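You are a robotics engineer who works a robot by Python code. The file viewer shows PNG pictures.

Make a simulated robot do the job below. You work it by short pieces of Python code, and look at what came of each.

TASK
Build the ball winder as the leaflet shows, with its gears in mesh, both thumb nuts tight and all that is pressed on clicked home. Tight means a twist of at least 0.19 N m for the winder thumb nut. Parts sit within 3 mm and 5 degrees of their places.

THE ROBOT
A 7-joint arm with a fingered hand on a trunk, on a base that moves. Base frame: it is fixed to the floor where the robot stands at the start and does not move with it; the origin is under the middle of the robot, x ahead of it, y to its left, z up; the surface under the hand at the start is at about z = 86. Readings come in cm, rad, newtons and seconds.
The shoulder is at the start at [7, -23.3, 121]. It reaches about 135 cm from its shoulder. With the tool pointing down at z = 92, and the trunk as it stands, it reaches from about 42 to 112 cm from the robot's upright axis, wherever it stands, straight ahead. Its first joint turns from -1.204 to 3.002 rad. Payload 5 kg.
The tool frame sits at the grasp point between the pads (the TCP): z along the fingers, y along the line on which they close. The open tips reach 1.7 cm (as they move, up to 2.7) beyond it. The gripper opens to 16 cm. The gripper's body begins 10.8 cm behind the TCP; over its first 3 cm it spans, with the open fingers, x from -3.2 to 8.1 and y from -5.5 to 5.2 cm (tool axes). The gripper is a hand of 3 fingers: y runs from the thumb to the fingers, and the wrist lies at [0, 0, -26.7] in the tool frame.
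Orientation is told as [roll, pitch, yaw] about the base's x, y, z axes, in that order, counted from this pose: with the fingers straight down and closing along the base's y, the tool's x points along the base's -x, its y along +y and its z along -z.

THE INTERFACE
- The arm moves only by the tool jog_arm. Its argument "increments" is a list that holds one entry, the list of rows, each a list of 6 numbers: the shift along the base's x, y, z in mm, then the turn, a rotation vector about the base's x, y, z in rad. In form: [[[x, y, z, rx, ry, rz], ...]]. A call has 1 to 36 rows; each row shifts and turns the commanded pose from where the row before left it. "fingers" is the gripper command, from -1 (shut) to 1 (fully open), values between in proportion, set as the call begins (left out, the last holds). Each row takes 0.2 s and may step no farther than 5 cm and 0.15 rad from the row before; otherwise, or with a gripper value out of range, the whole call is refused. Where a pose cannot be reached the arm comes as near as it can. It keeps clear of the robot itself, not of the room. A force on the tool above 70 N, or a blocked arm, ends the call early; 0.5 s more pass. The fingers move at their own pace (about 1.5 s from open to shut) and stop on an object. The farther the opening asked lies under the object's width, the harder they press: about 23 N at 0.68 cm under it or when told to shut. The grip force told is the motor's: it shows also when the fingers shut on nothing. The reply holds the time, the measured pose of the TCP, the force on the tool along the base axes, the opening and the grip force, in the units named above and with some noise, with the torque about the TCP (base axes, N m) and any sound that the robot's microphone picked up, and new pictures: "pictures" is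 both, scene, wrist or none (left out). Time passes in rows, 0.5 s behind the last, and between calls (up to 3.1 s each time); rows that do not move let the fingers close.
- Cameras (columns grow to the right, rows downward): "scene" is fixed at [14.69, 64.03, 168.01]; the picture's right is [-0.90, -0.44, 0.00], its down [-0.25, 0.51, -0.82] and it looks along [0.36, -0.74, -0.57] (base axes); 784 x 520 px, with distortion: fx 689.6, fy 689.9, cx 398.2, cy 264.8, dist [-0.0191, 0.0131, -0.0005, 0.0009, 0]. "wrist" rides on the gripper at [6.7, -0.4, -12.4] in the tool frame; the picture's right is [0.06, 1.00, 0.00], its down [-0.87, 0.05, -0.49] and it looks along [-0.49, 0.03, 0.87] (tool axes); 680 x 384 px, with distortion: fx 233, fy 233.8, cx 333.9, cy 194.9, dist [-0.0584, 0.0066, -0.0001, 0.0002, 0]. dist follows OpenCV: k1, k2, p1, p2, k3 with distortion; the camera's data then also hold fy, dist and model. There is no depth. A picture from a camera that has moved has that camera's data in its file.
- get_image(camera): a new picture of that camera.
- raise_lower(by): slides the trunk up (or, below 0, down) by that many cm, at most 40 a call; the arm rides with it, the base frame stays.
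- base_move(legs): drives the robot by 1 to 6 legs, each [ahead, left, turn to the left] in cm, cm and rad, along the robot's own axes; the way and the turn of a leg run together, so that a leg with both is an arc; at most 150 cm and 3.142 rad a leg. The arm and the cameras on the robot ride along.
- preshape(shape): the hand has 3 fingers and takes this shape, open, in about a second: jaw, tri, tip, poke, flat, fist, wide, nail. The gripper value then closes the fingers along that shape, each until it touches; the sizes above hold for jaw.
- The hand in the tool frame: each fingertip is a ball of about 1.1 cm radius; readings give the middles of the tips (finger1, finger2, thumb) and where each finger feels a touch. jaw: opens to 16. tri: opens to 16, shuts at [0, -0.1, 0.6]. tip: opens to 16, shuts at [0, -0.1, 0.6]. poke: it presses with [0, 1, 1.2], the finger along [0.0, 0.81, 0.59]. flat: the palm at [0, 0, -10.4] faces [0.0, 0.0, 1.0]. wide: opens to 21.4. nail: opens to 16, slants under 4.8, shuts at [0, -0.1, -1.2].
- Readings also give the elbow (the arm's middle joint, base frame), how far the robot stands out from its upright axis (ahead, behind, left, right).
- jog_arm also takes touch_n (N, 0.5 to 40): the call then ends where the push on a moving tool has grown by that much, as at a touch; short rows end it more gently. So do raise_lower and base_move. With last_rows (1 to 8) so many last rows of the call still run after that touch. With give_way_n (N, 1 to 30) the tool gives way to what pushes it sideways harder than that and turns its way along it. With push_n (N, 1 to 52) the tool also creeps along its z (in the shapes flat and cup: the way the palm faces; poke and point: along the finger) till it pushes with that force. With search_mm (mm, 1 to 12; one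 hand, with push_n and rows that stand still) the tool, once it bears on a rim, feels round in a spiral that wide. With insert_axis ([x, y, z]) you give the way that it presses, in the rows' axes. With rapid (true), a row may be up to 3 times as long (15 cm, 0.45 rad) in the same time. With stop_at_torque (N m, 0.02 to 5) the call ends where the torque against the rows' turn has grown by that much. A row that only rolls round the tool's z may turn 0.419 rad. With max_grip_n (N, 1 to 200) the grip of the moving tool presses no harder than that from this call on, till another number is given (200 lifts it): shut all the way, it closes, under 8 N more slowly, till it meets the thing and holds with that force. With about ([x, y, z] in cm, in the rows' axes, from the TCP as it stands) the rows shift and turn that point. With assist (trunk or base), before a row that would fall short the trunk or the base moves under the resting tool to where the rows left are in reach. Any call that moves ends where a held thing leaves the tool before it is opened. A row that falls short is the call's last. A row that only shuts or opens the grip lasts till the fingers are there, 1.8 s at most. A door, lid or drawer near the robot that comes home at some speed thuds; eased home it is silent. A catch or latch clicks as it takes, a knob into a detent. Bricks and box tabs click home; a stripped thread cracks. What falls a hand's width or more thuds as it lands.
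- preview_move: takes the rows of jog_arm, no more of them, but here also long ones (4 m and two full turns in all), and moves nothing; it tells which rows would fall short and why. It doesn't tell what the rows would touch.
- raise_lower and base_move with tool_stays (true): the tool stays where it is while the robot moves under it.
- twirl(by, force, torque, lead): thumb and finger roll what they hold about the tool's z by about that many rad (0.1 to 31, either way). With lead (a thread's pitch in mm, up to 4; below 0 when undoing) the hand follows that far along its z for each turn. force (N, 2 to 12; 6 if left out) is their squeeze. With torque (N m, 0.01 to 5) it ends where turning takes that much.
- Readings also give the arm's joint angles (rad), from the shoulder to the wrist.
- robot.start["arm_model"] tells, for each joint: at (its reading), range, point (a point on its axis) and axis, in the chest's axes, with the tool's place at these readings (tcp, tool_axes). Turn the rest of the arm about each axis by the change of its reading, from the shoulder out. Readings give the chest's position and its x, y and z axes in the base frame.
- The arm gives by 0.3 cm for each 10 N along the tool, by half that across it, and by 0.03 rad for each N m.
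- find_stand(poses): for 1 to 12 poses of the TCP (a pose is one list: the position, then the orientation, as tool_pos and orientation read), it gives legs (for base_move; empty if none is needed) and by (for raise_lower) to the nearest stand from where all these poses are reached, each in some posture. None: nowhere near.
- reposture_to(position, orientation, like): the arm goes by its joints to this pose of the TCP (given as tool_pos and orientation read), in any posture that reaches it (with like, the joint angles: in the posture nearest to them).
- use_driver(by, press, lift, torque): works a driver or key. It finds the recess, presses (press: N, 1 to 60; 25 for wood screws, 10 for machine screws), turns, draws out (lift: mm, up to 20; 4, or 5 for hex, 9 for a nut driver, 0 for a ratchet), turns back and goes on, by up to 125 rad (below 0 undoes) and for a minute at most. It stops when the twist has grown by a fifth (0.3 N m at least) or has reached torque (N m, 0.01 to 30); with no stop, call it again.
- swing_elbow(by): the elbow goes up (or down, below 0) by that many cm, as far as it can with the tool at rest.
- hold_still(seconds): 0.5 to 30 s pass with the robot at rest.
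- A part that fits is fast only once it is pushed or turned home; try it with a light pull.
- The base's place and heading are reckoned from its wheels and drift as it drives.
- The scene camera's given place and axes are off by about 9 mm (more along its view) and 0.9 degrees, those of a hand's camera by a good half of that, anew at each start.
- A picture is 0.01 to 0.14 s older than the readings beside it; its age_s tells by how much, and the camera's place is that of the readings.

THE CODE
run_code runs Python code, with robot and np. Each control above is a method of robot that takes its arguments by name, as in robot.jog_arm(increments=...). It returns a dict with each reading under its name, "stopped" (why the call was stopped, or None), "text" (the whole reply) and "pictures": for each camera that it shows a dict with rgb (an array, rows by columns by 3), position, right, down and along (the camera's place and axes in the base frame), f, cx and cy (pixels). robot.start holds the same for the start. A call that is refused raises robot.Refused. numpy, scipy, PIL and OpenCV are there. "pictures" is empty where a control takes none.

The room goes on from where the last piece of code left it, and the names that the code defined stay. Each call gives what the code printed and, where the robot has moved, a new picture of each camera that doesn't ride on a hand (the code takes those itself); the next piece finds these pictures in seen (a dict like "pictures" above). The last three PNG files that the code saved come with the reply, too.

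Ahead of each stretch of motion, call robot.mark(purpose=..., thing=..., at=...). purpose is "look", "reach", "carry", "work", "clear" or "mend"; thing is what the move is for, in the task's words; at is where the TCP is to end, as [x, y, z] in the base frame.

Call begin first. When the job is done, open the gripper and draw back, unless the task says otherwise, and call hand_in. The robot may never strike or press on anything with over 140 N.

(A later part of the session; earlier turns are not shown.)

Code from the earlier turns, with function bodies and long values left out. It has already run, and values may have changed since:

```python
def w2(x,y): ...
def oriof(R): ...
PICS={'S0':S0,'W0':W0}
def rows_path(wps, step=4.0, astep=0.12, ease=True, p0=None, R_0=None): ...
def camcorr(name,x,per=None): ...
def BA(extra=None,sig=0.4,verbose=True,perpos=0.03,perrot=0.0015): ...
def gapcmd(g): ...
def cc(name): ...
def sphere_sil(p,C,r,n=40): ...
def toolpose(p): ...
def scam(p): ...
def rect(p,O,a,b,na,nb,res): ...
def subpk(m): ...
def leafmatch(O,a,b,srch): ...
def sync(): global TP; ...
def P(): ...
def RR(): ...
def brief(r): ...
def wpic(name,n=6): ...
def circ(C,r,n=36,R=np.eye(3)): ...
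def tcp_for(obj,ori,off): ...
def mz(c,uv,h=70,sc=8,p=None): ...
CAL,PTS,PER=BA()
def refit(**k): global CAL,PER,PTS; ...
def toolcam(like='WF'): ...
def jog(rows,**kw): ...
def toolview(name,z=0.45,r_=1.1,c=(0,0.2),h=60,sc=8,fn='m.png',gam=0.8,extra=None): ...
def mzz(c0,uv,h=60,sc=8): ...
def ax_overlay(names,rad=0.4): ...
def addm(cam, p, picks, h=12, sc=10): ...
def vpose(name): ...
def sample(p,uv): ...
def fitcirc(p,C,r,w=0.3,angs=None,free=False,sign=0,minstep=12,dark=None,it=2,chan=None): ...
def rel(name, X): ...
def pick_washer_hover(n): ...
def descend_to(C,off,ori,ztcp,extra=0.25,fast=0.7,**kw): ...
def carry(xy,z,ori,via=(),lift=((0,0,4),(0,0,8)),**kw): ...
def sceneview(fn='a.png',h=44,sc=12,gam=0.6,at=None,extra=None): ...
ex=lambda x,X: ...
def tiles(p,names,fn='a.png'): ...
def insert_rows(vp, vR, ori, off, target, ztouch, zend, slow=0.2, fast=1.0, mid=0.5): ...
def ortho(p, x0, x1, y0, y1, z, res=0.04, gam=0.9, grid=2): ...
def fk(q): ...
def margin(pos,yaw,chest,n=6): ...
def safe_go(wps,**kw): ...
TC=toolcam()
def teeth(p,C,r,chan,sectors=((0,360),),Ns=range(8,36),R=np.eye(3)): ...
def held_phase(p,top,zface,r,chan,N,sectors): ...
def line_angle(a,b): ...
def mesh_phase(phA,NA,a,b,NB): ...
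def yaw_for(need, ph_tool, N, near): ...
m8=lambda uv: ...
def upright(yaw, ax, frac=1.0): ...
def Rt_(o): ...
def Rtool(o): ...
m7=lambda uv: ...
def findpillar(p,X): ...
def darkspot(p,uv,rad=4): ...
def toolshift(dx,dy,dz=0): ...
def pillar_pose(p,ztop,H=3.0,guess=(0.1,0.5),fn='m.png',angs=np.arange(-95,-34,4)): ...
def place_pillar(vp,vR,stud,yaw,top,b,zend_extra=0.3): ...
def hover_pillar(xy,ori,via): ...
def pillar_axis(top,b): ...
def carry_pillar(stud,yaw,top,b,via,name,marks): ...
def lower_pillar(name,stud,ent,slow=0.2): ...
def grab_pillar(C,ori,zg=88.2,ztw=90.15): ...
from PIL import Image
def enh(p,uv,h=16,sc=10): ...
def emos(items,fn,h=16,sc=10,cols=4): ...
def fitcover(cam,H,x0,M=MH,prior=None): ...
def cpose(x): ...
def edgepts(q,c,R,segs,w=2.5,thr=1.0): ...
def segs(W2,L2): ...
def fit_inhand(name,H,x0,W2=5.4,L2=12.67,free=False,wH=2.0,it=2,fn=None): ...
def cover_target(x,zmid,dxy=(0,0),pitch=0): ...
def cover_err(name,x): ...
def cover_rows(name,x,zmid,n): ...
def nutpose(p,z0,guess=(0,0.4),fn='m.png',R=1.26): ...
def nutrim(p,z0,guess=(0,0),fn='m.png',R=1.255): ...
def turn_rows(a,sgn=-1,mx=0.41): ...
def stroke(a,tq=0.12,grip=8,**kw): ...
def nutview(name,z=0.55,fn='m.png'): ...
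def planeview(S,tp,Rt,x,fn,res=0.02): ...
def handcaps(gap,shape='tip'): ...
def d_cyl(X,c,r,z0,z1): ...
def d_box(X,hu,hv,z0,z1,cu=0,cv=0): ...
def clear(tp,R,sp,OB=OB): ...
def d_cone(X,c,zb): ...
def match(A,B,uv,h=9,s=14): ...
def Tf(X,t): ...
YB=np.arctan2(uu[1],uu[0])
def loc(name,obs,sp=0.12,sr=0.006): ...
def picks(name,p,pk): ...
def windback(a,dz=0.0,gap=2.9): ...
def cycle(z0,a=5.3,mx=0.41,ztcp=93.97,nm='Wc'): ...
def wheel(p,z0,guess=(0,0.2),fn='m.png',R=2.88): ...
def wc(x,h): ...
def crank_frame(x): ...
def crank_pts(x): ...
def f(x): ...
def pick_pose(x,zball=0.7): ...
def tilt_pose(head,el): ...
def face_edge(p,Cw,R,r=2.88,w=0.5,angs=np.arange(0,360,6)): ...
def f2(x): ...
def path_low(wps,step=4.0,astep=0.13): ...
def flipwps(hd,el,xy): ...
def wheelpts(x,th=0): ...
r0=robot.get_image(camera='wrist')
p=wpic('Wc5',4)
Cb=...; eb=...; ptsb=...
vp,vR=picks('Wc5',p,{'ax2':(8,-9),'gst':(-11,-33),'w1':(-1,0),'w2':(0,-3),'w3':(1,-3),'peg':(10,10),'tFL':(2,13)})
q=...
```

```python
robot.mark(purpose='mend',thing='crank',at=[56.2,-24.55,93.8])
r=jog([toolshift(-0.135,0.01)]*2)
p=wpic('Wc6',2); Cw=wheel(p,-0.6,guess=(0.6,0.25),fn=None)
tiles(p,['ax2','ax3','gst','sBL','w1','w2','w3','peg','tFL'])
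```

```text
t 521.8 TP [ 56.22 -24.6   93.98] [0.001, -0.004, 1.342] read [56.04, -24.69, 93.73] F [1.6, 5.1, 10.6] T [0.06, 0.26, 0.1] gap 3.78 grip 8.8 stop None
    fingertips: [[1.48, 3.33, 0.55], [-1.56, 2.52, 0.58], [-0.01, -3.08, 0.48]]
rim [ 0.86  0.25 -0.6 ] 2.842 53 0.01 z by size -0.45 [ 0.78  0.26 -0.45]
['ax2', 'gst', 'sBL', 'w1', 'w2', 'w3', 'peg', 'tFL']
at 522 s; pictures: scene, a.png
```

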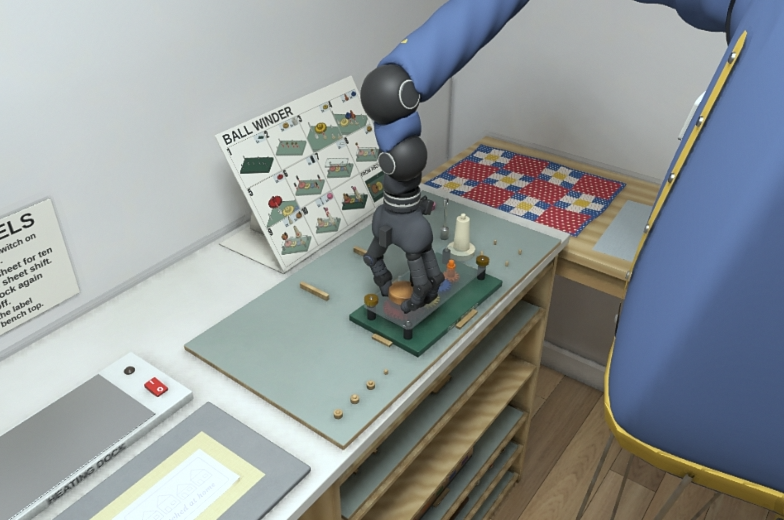

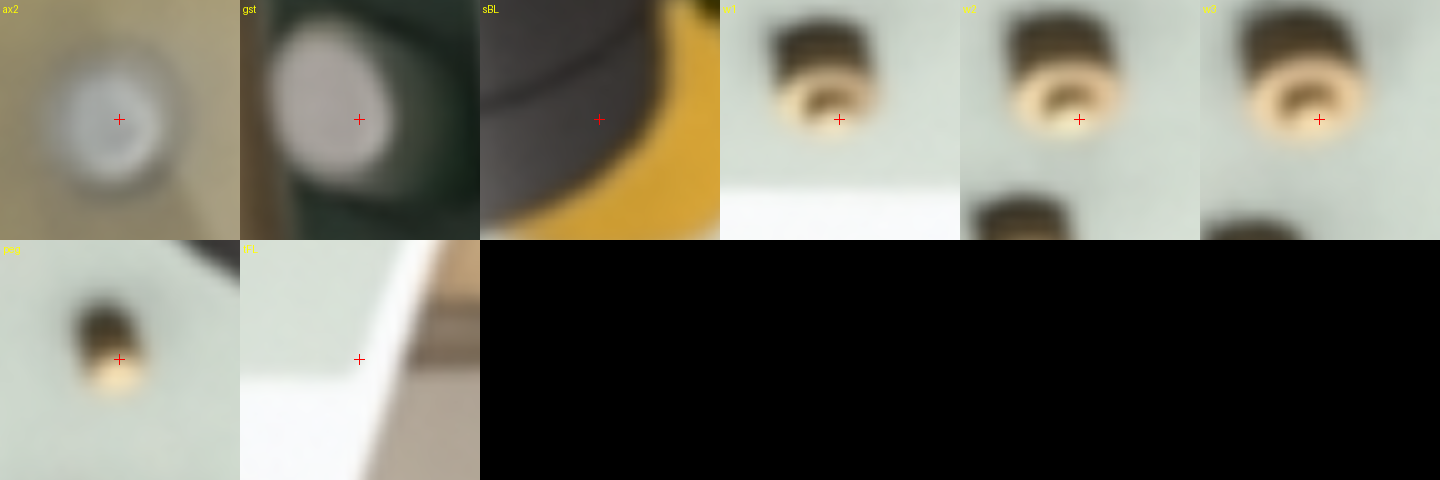

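```python
p=wpic('Wc7',3); Cw=wheel(p,-0.5,guess=(0.8,0.25),fn='m.png')
S=sceneview('b.png',h=40,sc=12,extra=np.vstack([circ(np.array([55.77,-25.07,93.65]),2.88,24),circ(np.array([55.77,-25.07,92.3]),2.88,24)]))
tiles(p,['ax2','ax3','gst','sBL','w1','w2','w3','peg','tFL'])
```

```text
rim [ 0.79  0.27 -0.5 ] 2.847 53 0.009 z by size -0.37 [ 0.72  0.28 -0.37]
['ax2', 'gst', 'sBL', 'w1', 'w2', 'w3', 'peg', 'tFL']
at 523 s; pictures: m.png, b.png, a.png
```

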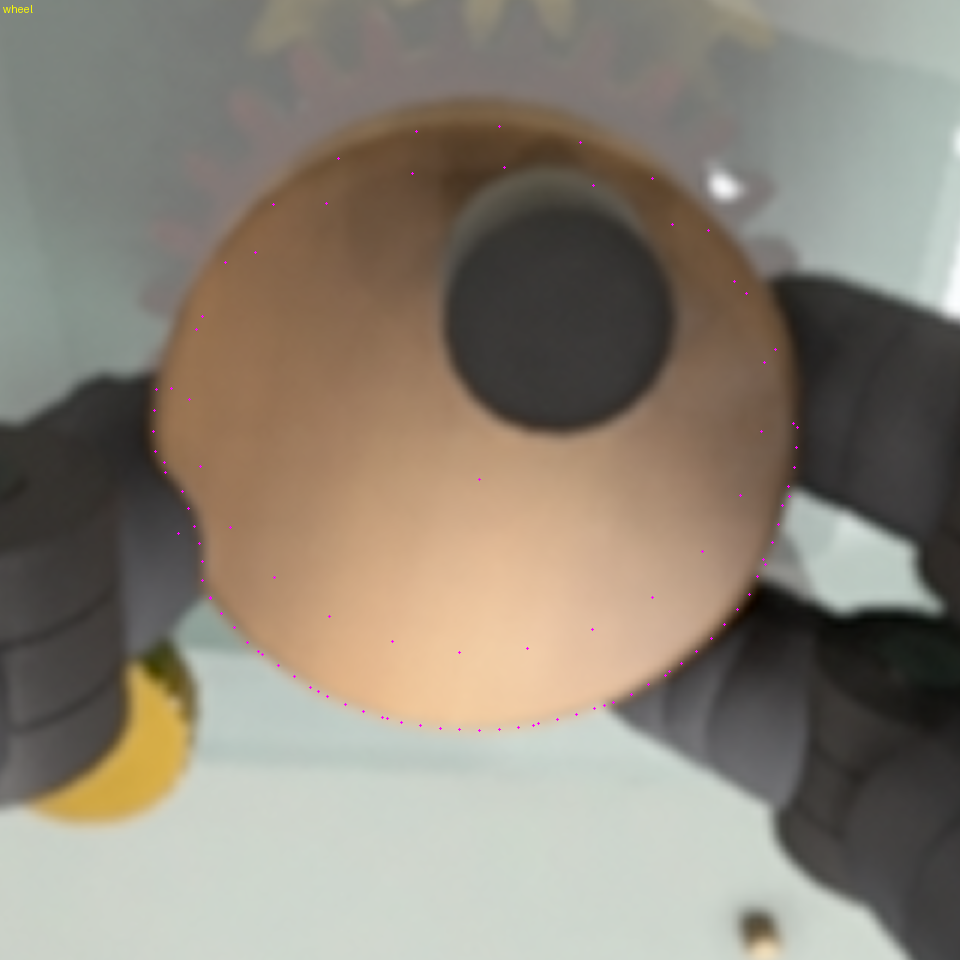

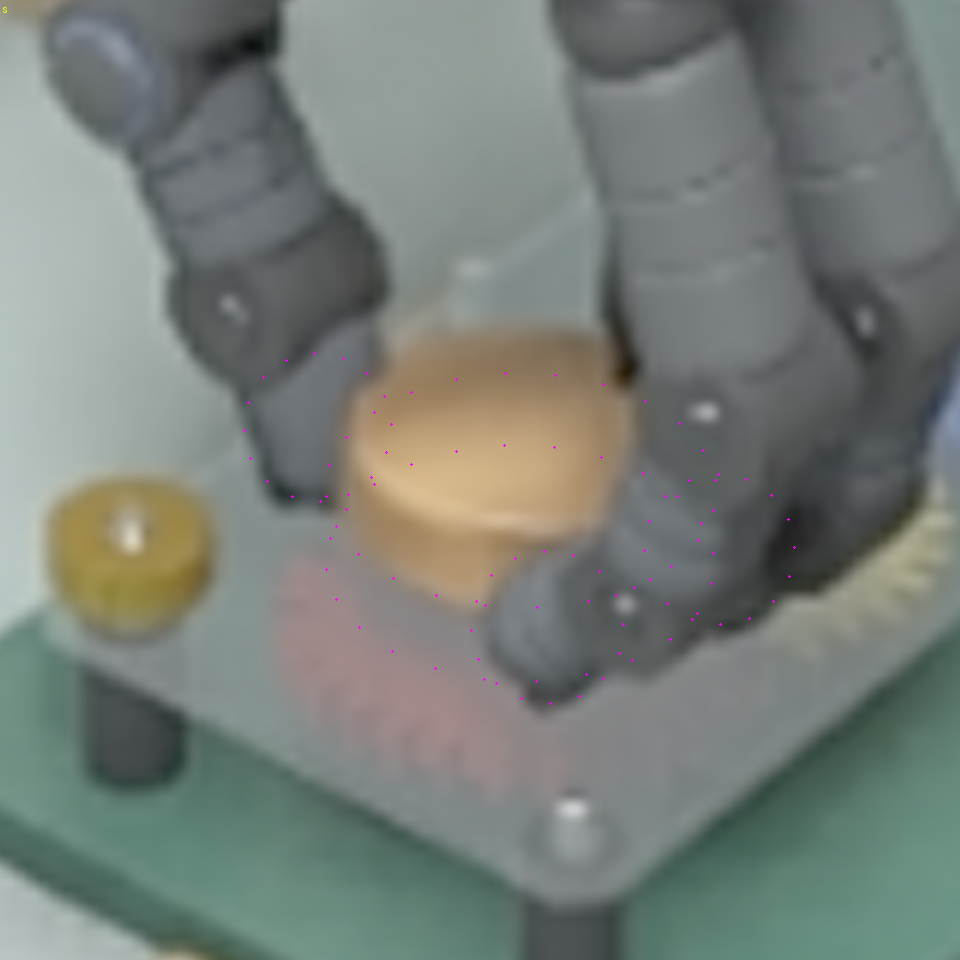

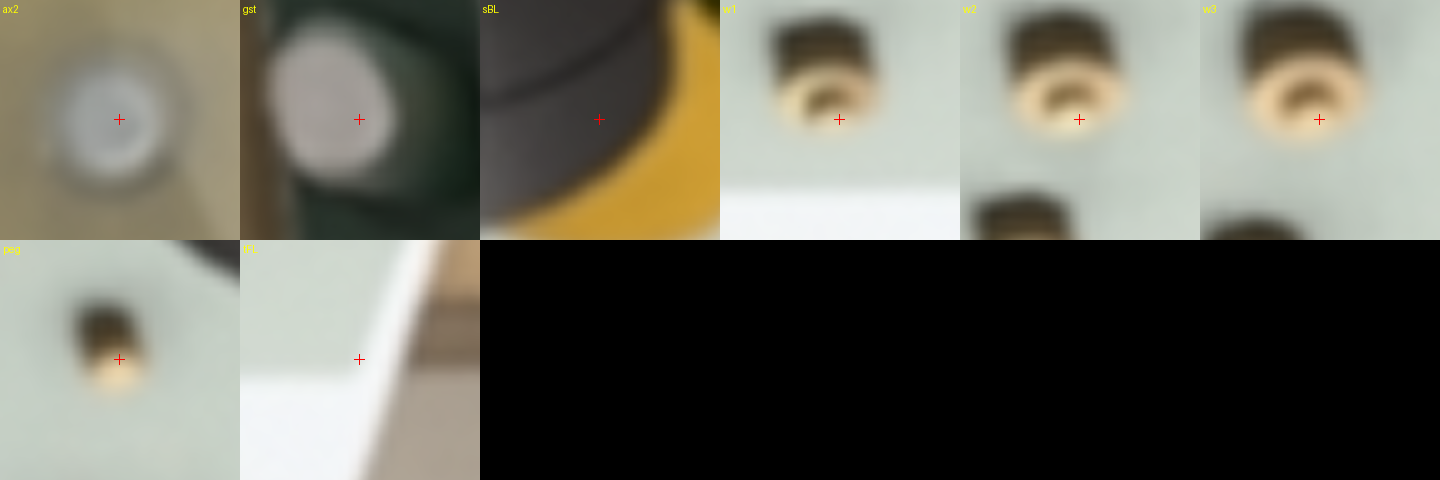

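```python
r=jog([[0,0,0,0,0,0],[0,0,1.5,0,0,0],[0,0,1.5,0,0,0],[0,0,0,0,0,0]],fingers=gapcmd(6.6),max_grip_n=200)
print([l for l in r['text'].split('\n') if 'sound' in l.lower()])
p=wpic('Wc8',3)
S=sceneview('b.png',h=40,sc=12,extra=np.vstack([circ(np.array([55.77,-25.07,93.65]),2.88,24),circ(np.array([55.77,-25.07,92.3]),2.88,24)]))
tiles(p,['ax2','ax3','gst','sBL','w1','w2','w3','peg','tFL'])
Cw=wheel(p,0.4,guess=(0.6,0.3),fn='m.png')
```

```text
t 524.9 TP [ 56.18 -24.59  94.03] [-0.002, -0.006, 1.344] read [56.05, -24.63, 93.92] F [0.3, -0.4, -0.1] T [-0.01, -0.03, 0.02] gap 6.63 grip 0.1 stop None
    fingertips: [[1.5, 4.35, 0.63], [-1.55, 4.36, 0.57], [-0.03, -4.54, 0.51]]
[]
['ax2', 'gst', 'sBL', 'w1', 'w2', 'w3', 'peg', 'tFL']
rim [0.47 0.26 0.4 ] 2.918 53 0.004 z by size 0.24 [0.55 0.25 0.24]
at 525 s; pictures: scene, b.png, a.png, m.png
```

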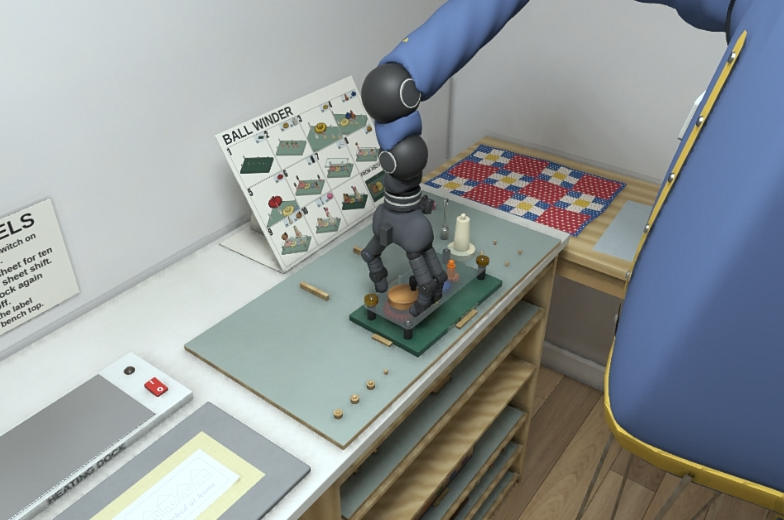

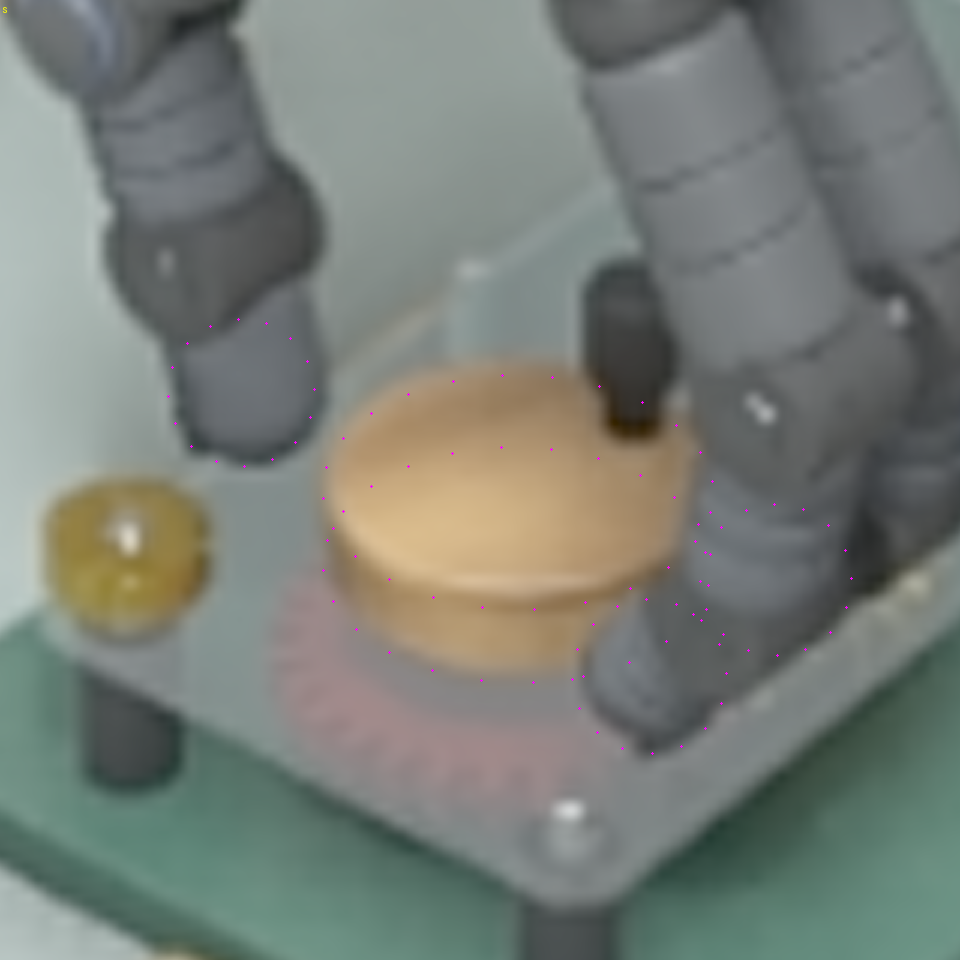

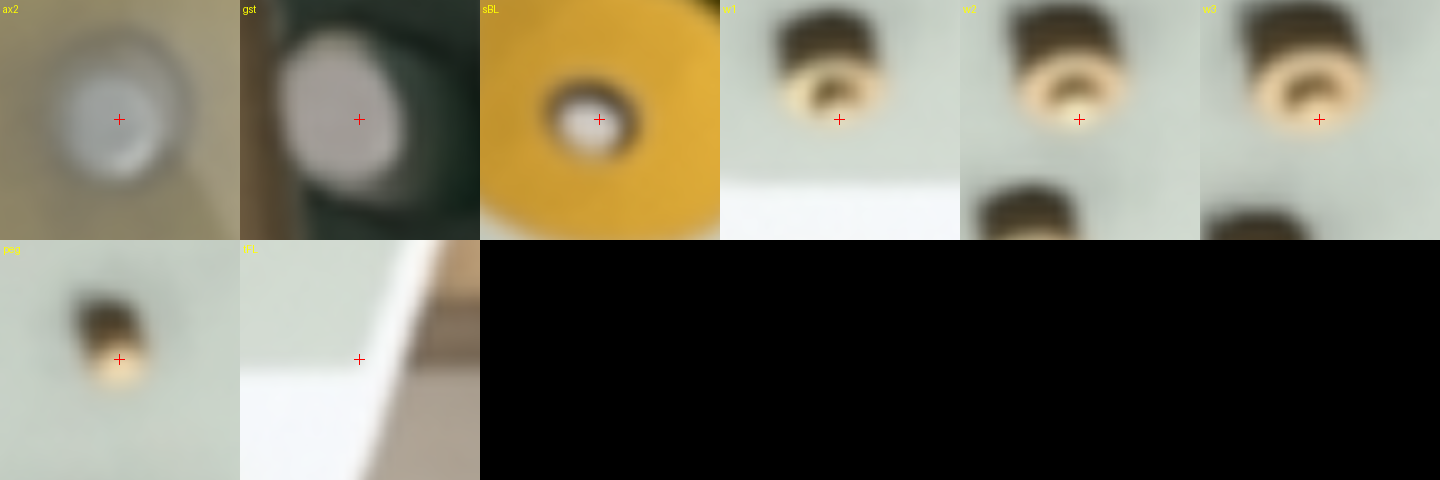

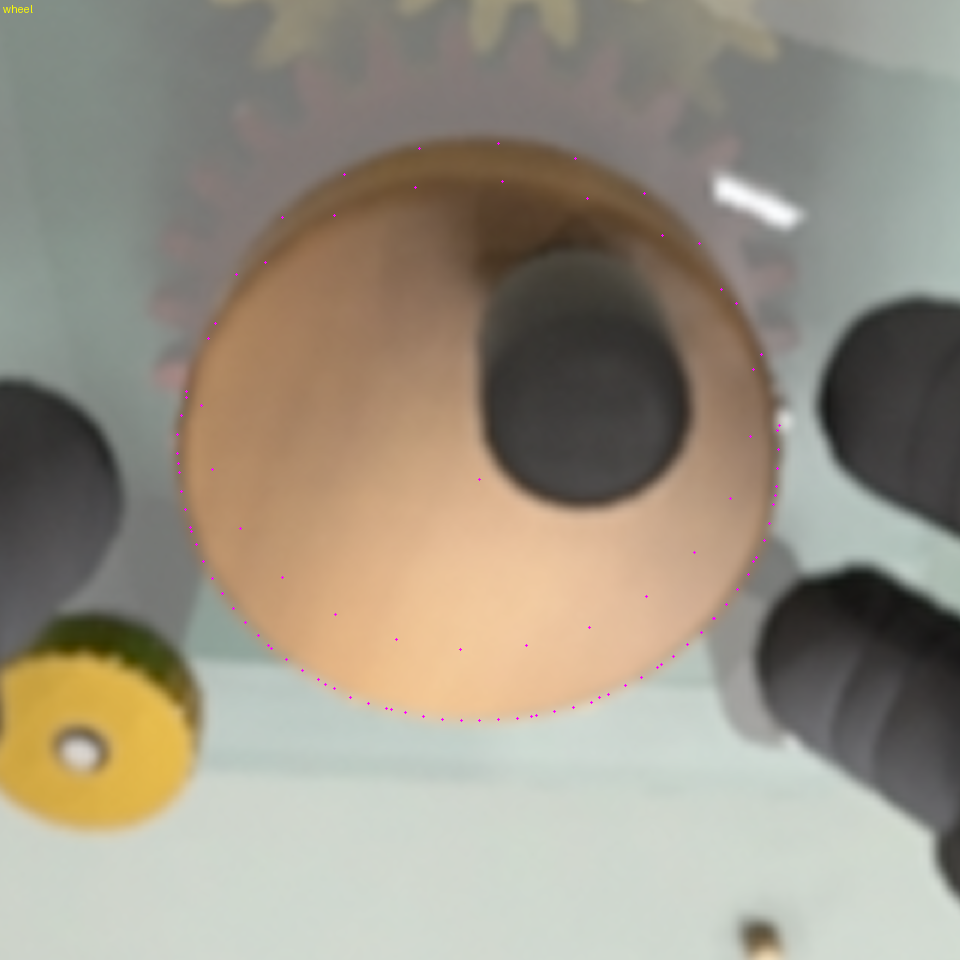

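```python
vp,vR=picks('Wc8',p,{'ax2':(-6,5),'gst':(-19,-12),'sBL':(-10,7),'w1':(-6,-6),'w2':(-4,-7),'w3':(-6,-6),'peg':(1,8),'tFL':(-3,9)})
print('spindle in tool',vR.T@(PTS['rtop']-vp))
q=dict(TC); q['rgb']=p['rgb']
Ck,rk,pk,ek=fitcirc(q,[2.6,0.85,-2.6],0.75,free=True,w=0.25,minstep=10,chan=(1,0,0),sign=1,it=4,angs=np.radians(np.arange(95,266,6))); print(Ck,rk)
Cw=np.array([0.53,0.26,0.28]); ka=np.arctan2(Ck[1]-Cw[1],Ck[0]-Cw[0]); print(np.degrees(ka),np.linalg.norm((Ck-Cw)[:2]))
Ww=P()+RR()@Cw; yaw=oriof(RR())[2]-ka-np.radians(12); ori=[0,0,yaw]; print(Ww,np.degrees(yaw))
g=tcp_for(Ww,ori,[0,0.05,0]); g[2]=Ww[2]+1.87
robot.mark(purpose='work',thing='crank',at=[float(x) for x in g])
r=safe_go([(P()+[0,0,1.6],None),(g+[0,0,0.6],ori)],step=1.5,astep=0.16)
r=jog([[0,0,0,0,0,0]]*3,fingers=gapcmd(1.0))
p=wpic('Wc9',3)
Image.fromarray(np.clip(p['rgb'],0,255).astype(np.uint8)).crop((200,80,480,300)).resize((1120,880),Image.LANCZOS).save('a.png')
S=sceneview('b.png',h=40,sc=12)
```

```text
Wc8 res {'ax2': [0.0, -0.6], 'gst': [0.1, 0.3], 'sBL': [0.0, -0.0], 'w1': [0.1, 0.2], 'w2': [-0.0, 0.5], 'w3': [0.2, 0.5], 'peg': [-0.5, -0.8], 'tFL': [-0.2, -1.4]}
pose [ 56.13 -24.59  93.92] [-0.   -0.01  1.34]
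spindle in tool [0.56 0.25 0.67]
[ 2.57  0.84 -2.6 ] 0.7510759506495468
15.941878717083021 2.1205384954791344
[ 55.8  -25.05  93.75] 49.063045315884175
t 526.5 TP [ 55.93 -25.19  96.18] [0.004, -0.001, 0.859] read [55.61, -25.22, 96.1] F [-0.2, 0.6, 0.5] T [0.0, 0.03, -0.03] gap 6.63 grip 0.1 stop None
    fingertips: [[1.5, 4.35, 0.63], [-1.55, 4.36, 0.57], [-0.03, -4.54, 0.51]]
t 528.5 TP [ 55.93 -25.2   96.19] [0.004, -0.001, 0.861] read [55.61, -25.23, 96.11] F [-0.3, 0.6, -0.8] T [-0.01, 0.0, -0.03] gap 0.88 grip 0.1 stop None
    mean force: [-0.18, -0.04, -0.19]
    fingertips: [[1.5, 1.54, 0.62], [-1.48, 1.52, 0.59], [-0.08, -1.6, 0.48]]
at 529 s; pictures: scene, a.png, b.png
```

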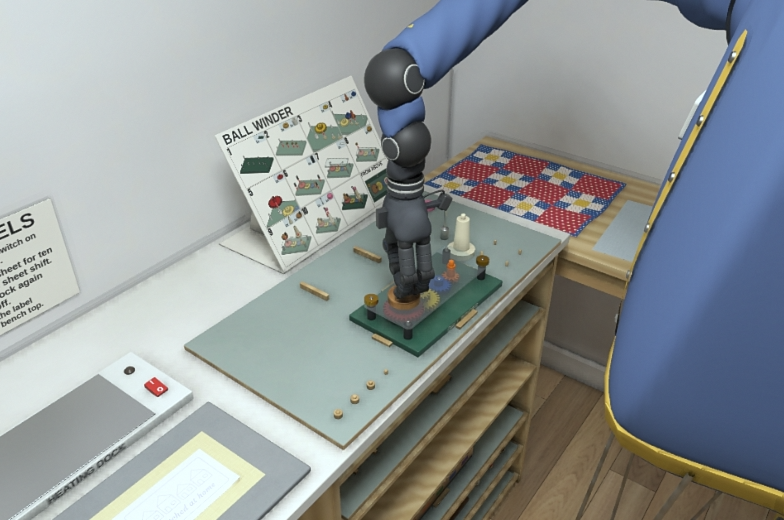

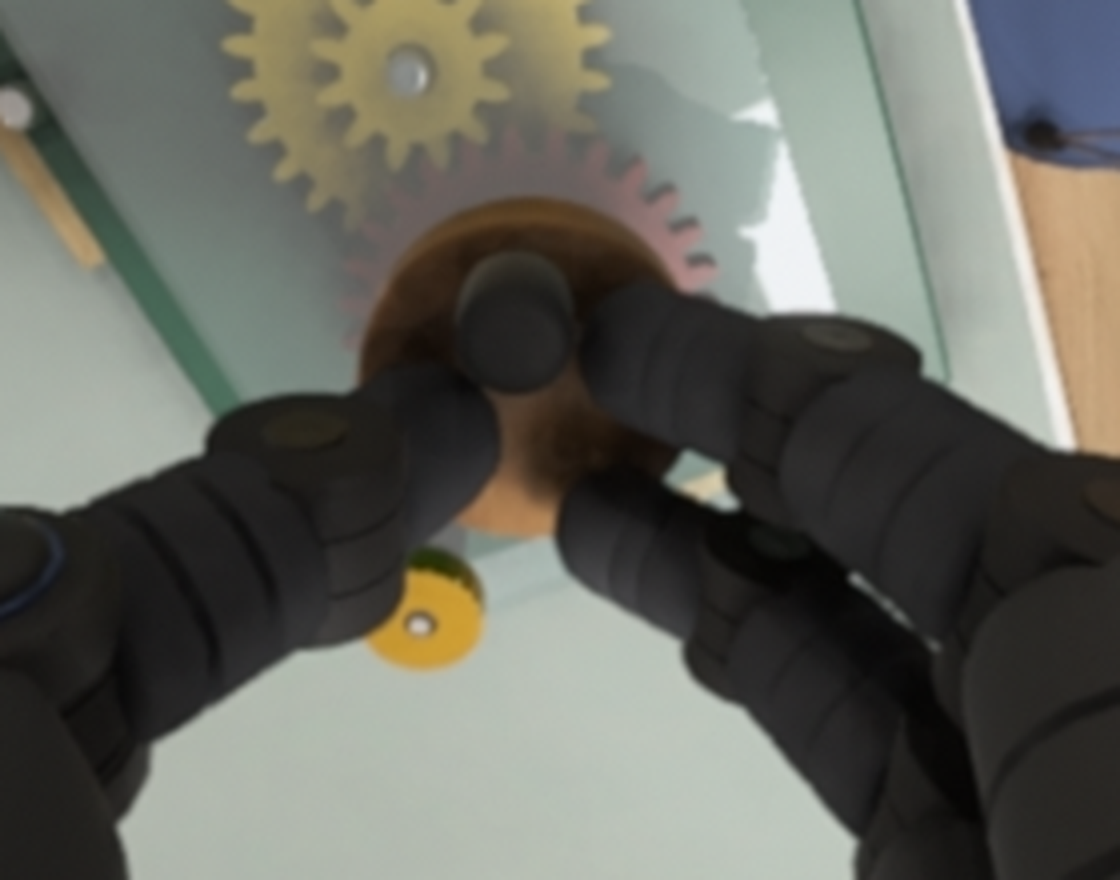

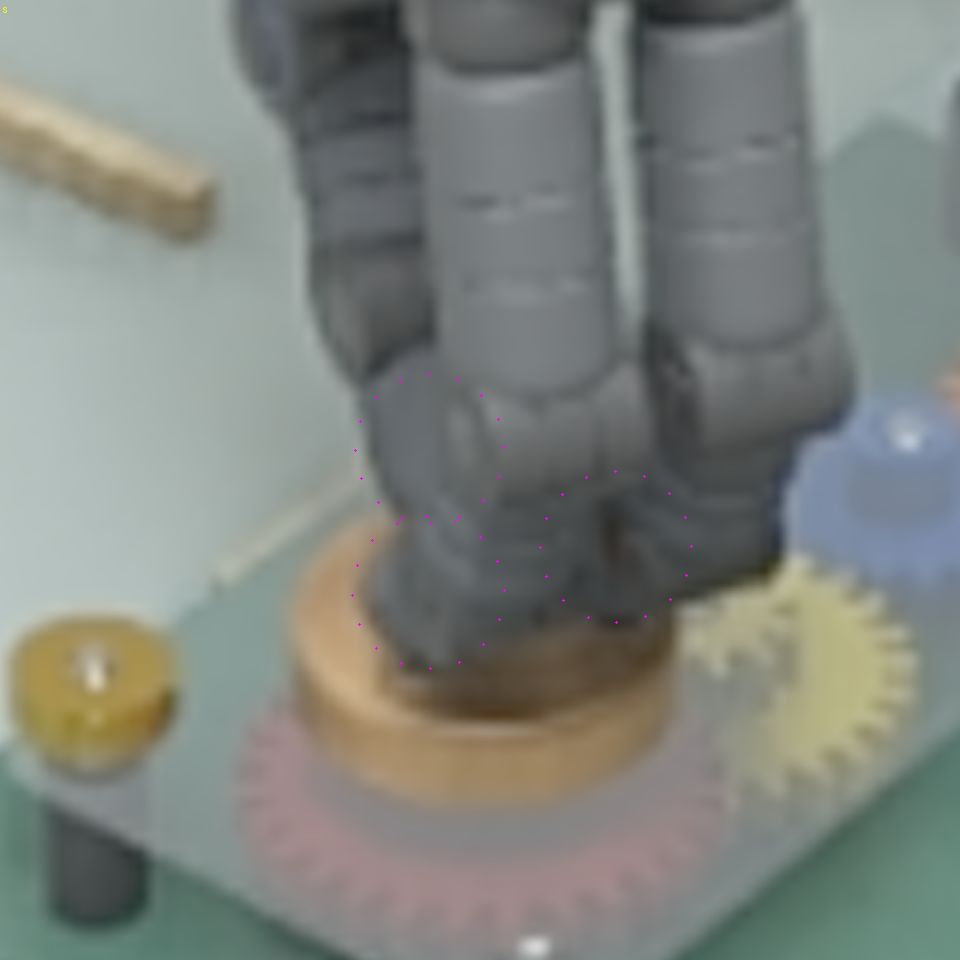

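```python
def snd(r): print('SOUND:',[l for l in r['text'].split('\n') if any(w in l.lower() for w in ('sound','click','heard','thud','crack'))])
r=jog([[0,0,-3,0,0,0]]*2+[[0,0,-2,0,0,0]]*7,touch_n=20); snd(r)
p=wpic('Wc10',3)
Image.fromarray(np.clip(p['rgb'],0,255).astype(np.uint8)).crop((200,80,480,300)).resize((1120,880),Image.LANCZOS).save('a.png')
S=sceneview('b.png',h=40,sc=12)
```

```text
t 530.5 TP [ 55.91 -25.12  95.38] [0.003, 0.001, 0.851] read [55.91, -25.27, 95.38] F [-0.5, 0.0, 0.1] T [0.01, 0.0, 0.01] gap 0.78 grip 11.7 stop stopped in row 8: the force on the tool changed by as much as was asked; the commanded pose now lies on the row's line, as far along as the tool got
    fingertips: [[1.51, 0.92, 0.34], [-1.44, 0.82, 0.32], [-0.07, -0.74, 0.17]]
    touch: [[1.76, -0.04, 0.52], -, -]
    heard: snap
    stopped in row 8: the force on the tool changed by as much as was asked; the commanded pose now lies on the row's line, as far along as the tool got
SOUND: ['heard: snap']
at 531 s; pictures: scene, a.png, b.png
```

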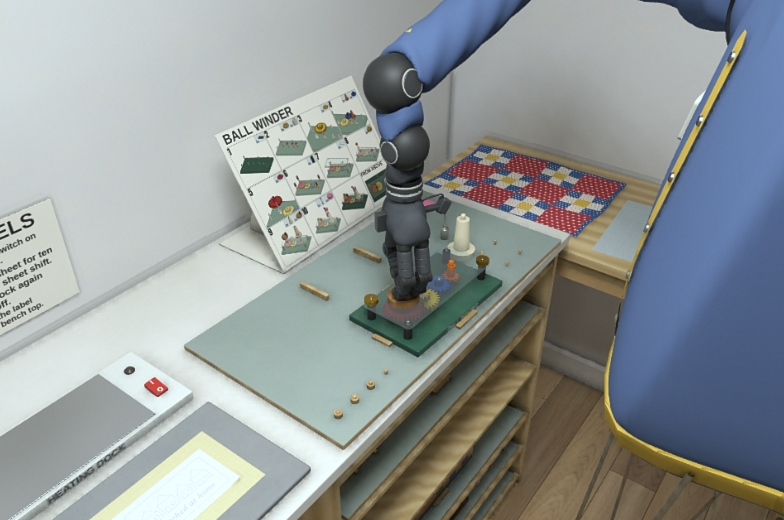

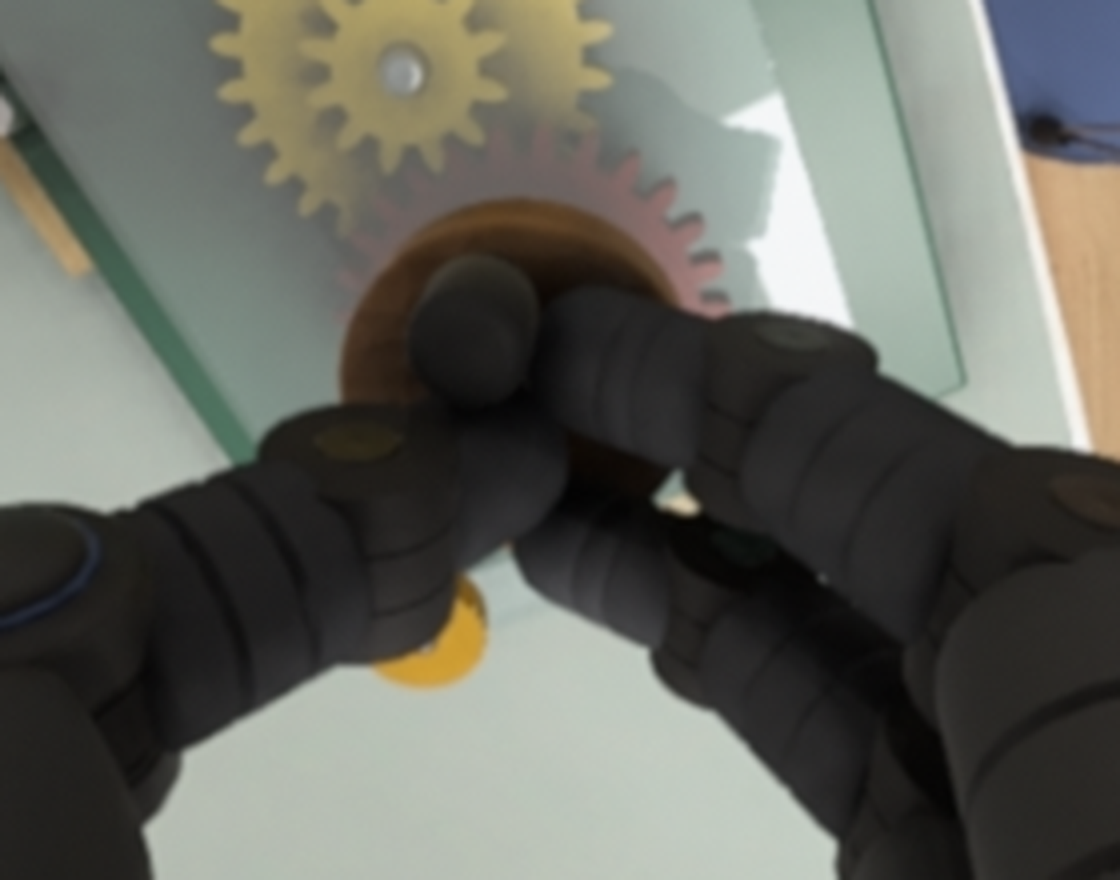

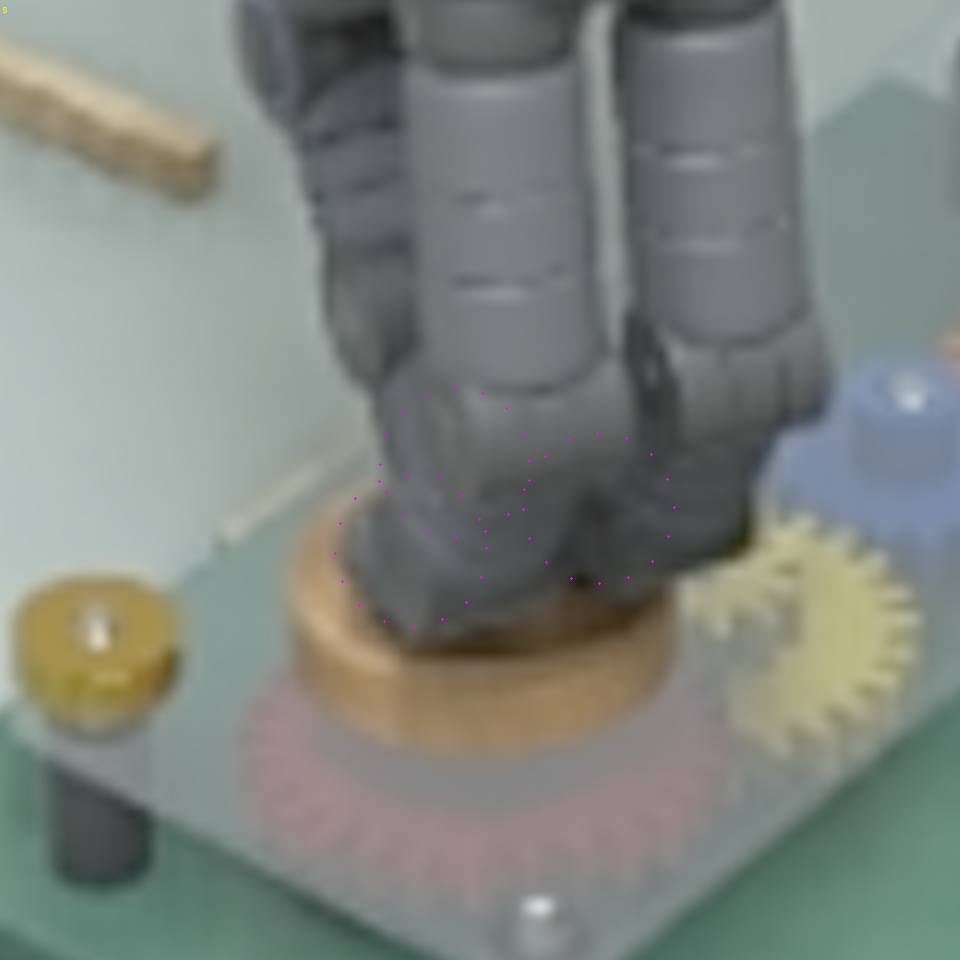

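```python
ori=[0,0,YB+np.pi/2]
g=tcp_for([55.8,-25.05,0],ori,[0,0.15,0]); g[2]=94.3
robot.mark(purpose='work',thing='crank',at=[float(x) for x in g])
rows=rows_path([(P()+[0,0,0.8],None),(g+[0,0,1.9],ori),(g,ori)],step=0.9,astep=0.14)
r=jog(rows,fingers=gapcmd(6.6))
p=wpic('Wc11',3); Cw=wheel(p,0.55,guess=(0.0,0.15),fn='m.png')
```

```text
t 532.8 TP [ 55.96 -25.03  94.35] [0.004, -0.001, 1.345] read [55.8, -25.2, 94.22] F [0.0, 0.0, -0.4] T [0.0, -0.02, -0.02] gap 6.64 grip 0.0 stop None
    fingertips: [[1.49, 4.3, 0.62], [-1.49, 4.23, 0.64], [0.02, -4.53, 0.49]]
rim [0.09 0.11 0.55] 2.859 53 0.005 z by size 0.64 [0.04 0.12 0.64]
at 533 s; pictures: scene, m.png
```

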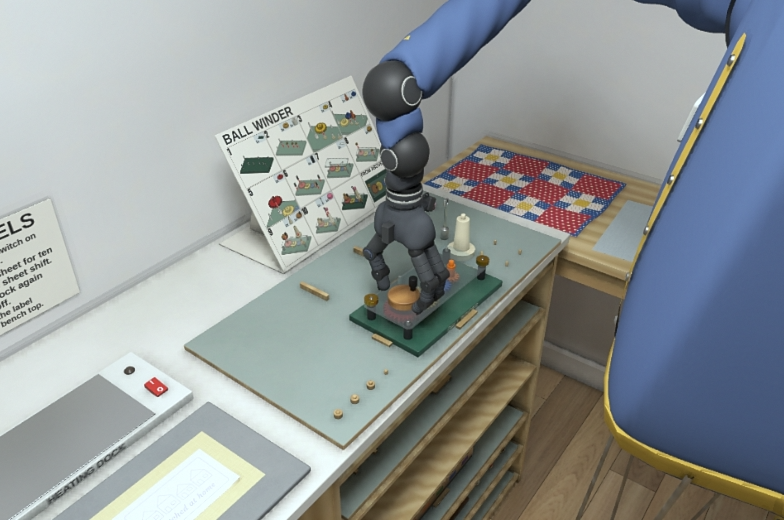

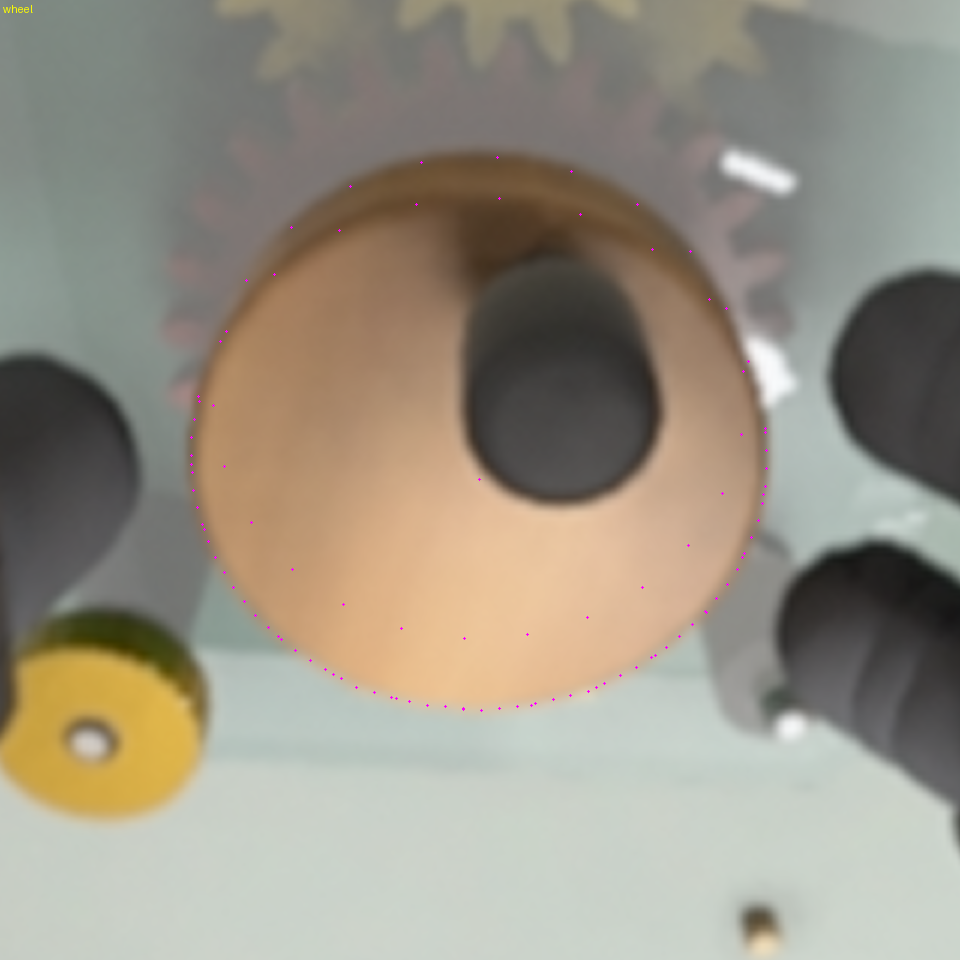

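```python
r=jog([[0,0,0,0,0,0]]*6,fingers=-1,max_grip_n=6)
pa=wpic('Wp0',4)
r=jog([[0,0,1.5,0,0,0]]*3+[[0,0,0,0,0,0]]*2,touch_n=3); snd(r)
pb=wpic('Wp1',4)
Cw=wheel(pa,0.6,guess=(0.05,0.15),fn=None);Cw=wheel(pb,0.6,guess=(0.05,0.15),fn=None)
ims=[Image.fromarray(np.clip(x['rgb'],0,255).astype(np.uint8)).crop((265,70,405,210)).resize((700,700),Image.LANCZOS) for x in (pa,pb)]
im=Image.new('RGB',(1400,700)); im.paste(ims[0],(0,0)); im.paste(ims[1],(700,0)); im.save('a.png')
```

```text
t 535.0 TP [ 55.98 -25.04  94.35] [0.003, -0.001, 1.344] read [55.82, -25.21, 94.21] F [0.6, 0.2, -0.2] T [0.04, 0.0, 0.0] gap 5.13 grip 6.1 stop None
    mean force: [0.34, 0.04, -0.03]
    fingertips: [[1.51, 3.55, 0.58], [-1.55, 3.46, 0.6], [0.01, -3.72, 0.48]]
    touch: [[1.23, 2.85, 0.67], [-1.2, 2.66, 0.72], [-0.12, -2.81, 0.65]]
t 536.2 TP [ 55.87 -24.85  94.7 ] [0.004, -0.001, 1.346] read [55.79, -25.05, 94.62] F [2.1, -1.7, 1.0] T [0.04, 0.04, 0.01] gap 4.8 grip 4.8 stop None
    mean force: [1.93, -0.55, 0.94]
    fingertips: [[1.53, 3.29, 0.56], [-1.48, 3.25, 0.63], [0.0, -3.66, 0.38]]
    touch: [[1.22, 2.81, 1.31], [-1.35, 2.48, 1.27], [-0.08, -2.71, 0.72]]
SOUND: []
rim [0.04 0.18 0.6 ] 2.863 53 0.011 z by size 0.67 [-0.    0.19  0.67]
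rim [0.17 0.1  0.6 ] 2.639 44 0.015 z by size 1.72 [-0.43  0.14  1.72]
at 536 s; pictures: scene, a.png
```

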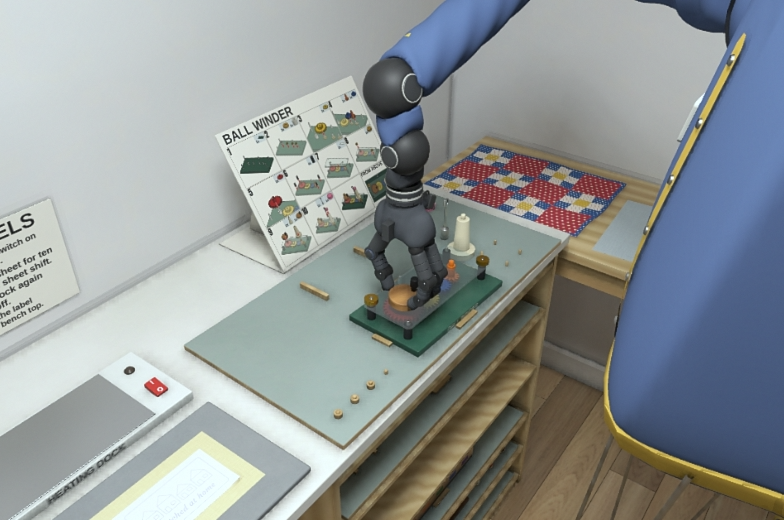

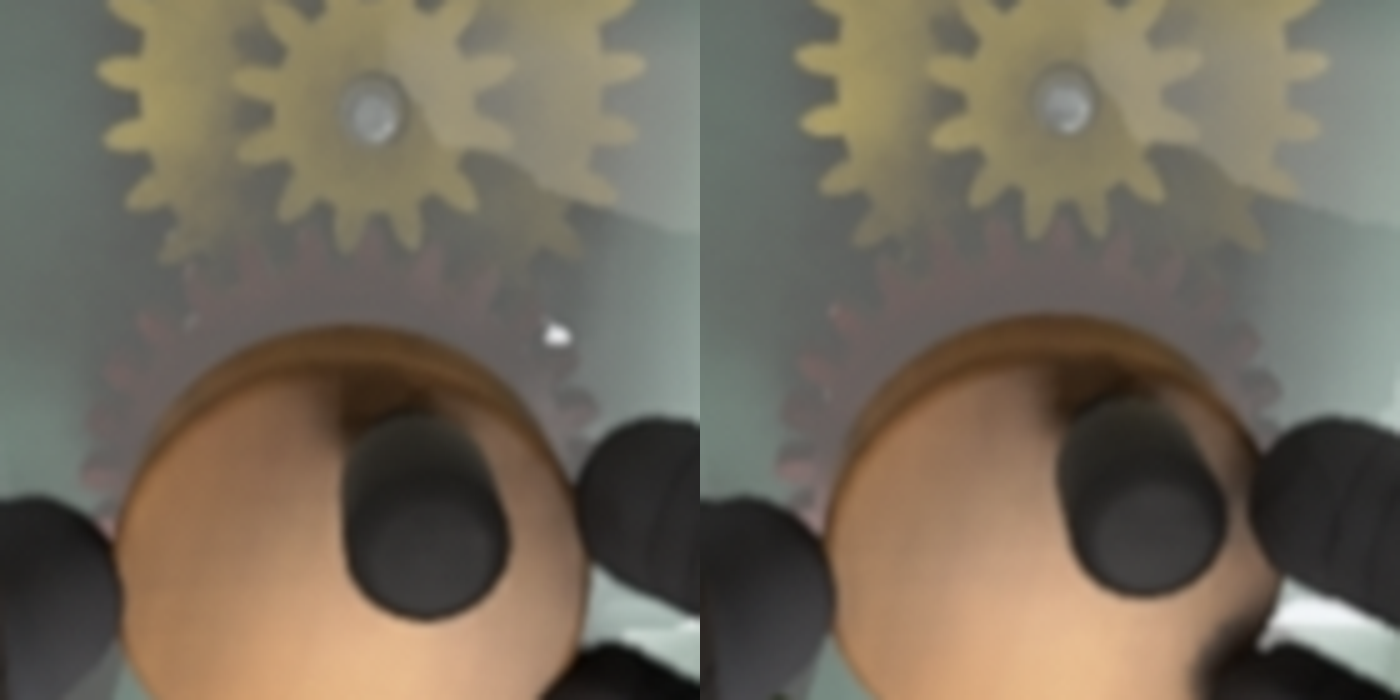

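```python
r=jog([[0,0,0,0,0,0],[0,0,-3.2,0,0,0],[0,0,-3.2,0,0,0]],fingers=gapcmd(6.1),max_grip_n=200)
r=jog([[0,0,0,0,0,0]]*5,fingers=-1,max_grip_n=7)
pa=wpic('Wp0',4)
r=jog([[0,0,1.2,0,0,0]]*4+[[0,0,0,0,0,0]]*2,touch_n=3); snd(r)
pb=wpic('Wp1',4)
Cw=wheel(pa,0.35,guess=(0.1,0.15),fn=None);Cw=wheel(pb,0.5,guess=(0.1,0.15),fn=None)
ims=[Image.fromarray(np.clip(x['rgb'],0,255).astype(np.uint8)).crop((265,90,405,230)).resize((700,700),Image.LANCZOS) for x in (pa,pb)]
im=Image.new('RGB',(1400,700)); im.paste(ims[0],(0,0)); im.paste(ims[1],(700,0)); im.save('a.png')
```

```text
t 538.0 TP [ 56.01 -24.93  94.12] [0.003, 0.001, 1.345] read [55.79, -25.1, 94.03] F [-0.8, -0.7, 0.1] T [0.01, -0.01, -0.02] gap 6.14 grip 0.0 stop None
    fingertips: [[1.45, 4.09, 0.59], [-1.52, 4.0, 0.6], [-0.03, -4.17, 0.5]]
t 539.5 TP [ 56.04 -24.94  94.15] [0.002, 0.001, 1.345] read [55.81, -25.11, 94.06] F [1.0, -0.8, 0.1] T [-0.01, -0.03, 0.0] gap 5.15 grip 7.2 stop None
    mean force: [0.44, -0.16, 0.24]
    fingertips: [[1.46, 3.69, 0.64], [-1.44, 3.52, 0.56], [-0.03, -3.62, 0.49]]
    touch: [[1.31, 2.89, 0.63], [-1.17, 2.7, 0.59], [-0.06, -2.72, 0.51]]
t 541.0 TP [ 55.89 -25.    94.46] [0.003, 0.0, 1.347] read [55.67, -25.09, 94.36] F [1.0, -1.1, -0.3] T [0.03, 0.08, 0.0] gap 5.0 grip 6.9 stop None
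    mean force: [0.93, -0.81, -0.61]
    fingertips: [[1.49, 3.58, 0.62], [-1.44, 3.52, 0.56], [0.02, -3.66, 0.49]]
    touch: [[1.33, 2.91, 1.09], [-1.13, 2.72, 1.02], [-0.12, -2.66, 0.5]]
SOUND: []
rim [0.16 0.22 0.35] 2.837 53 0.016 z by size 0.53 [0.06 0.23 0.53]
rim [0.12 0.19 0.5 ] 2.698 52 0.01 z by size 1.32 [-0.32  0.22  1.32]
at 541 s; pictures: scene, a.png
```

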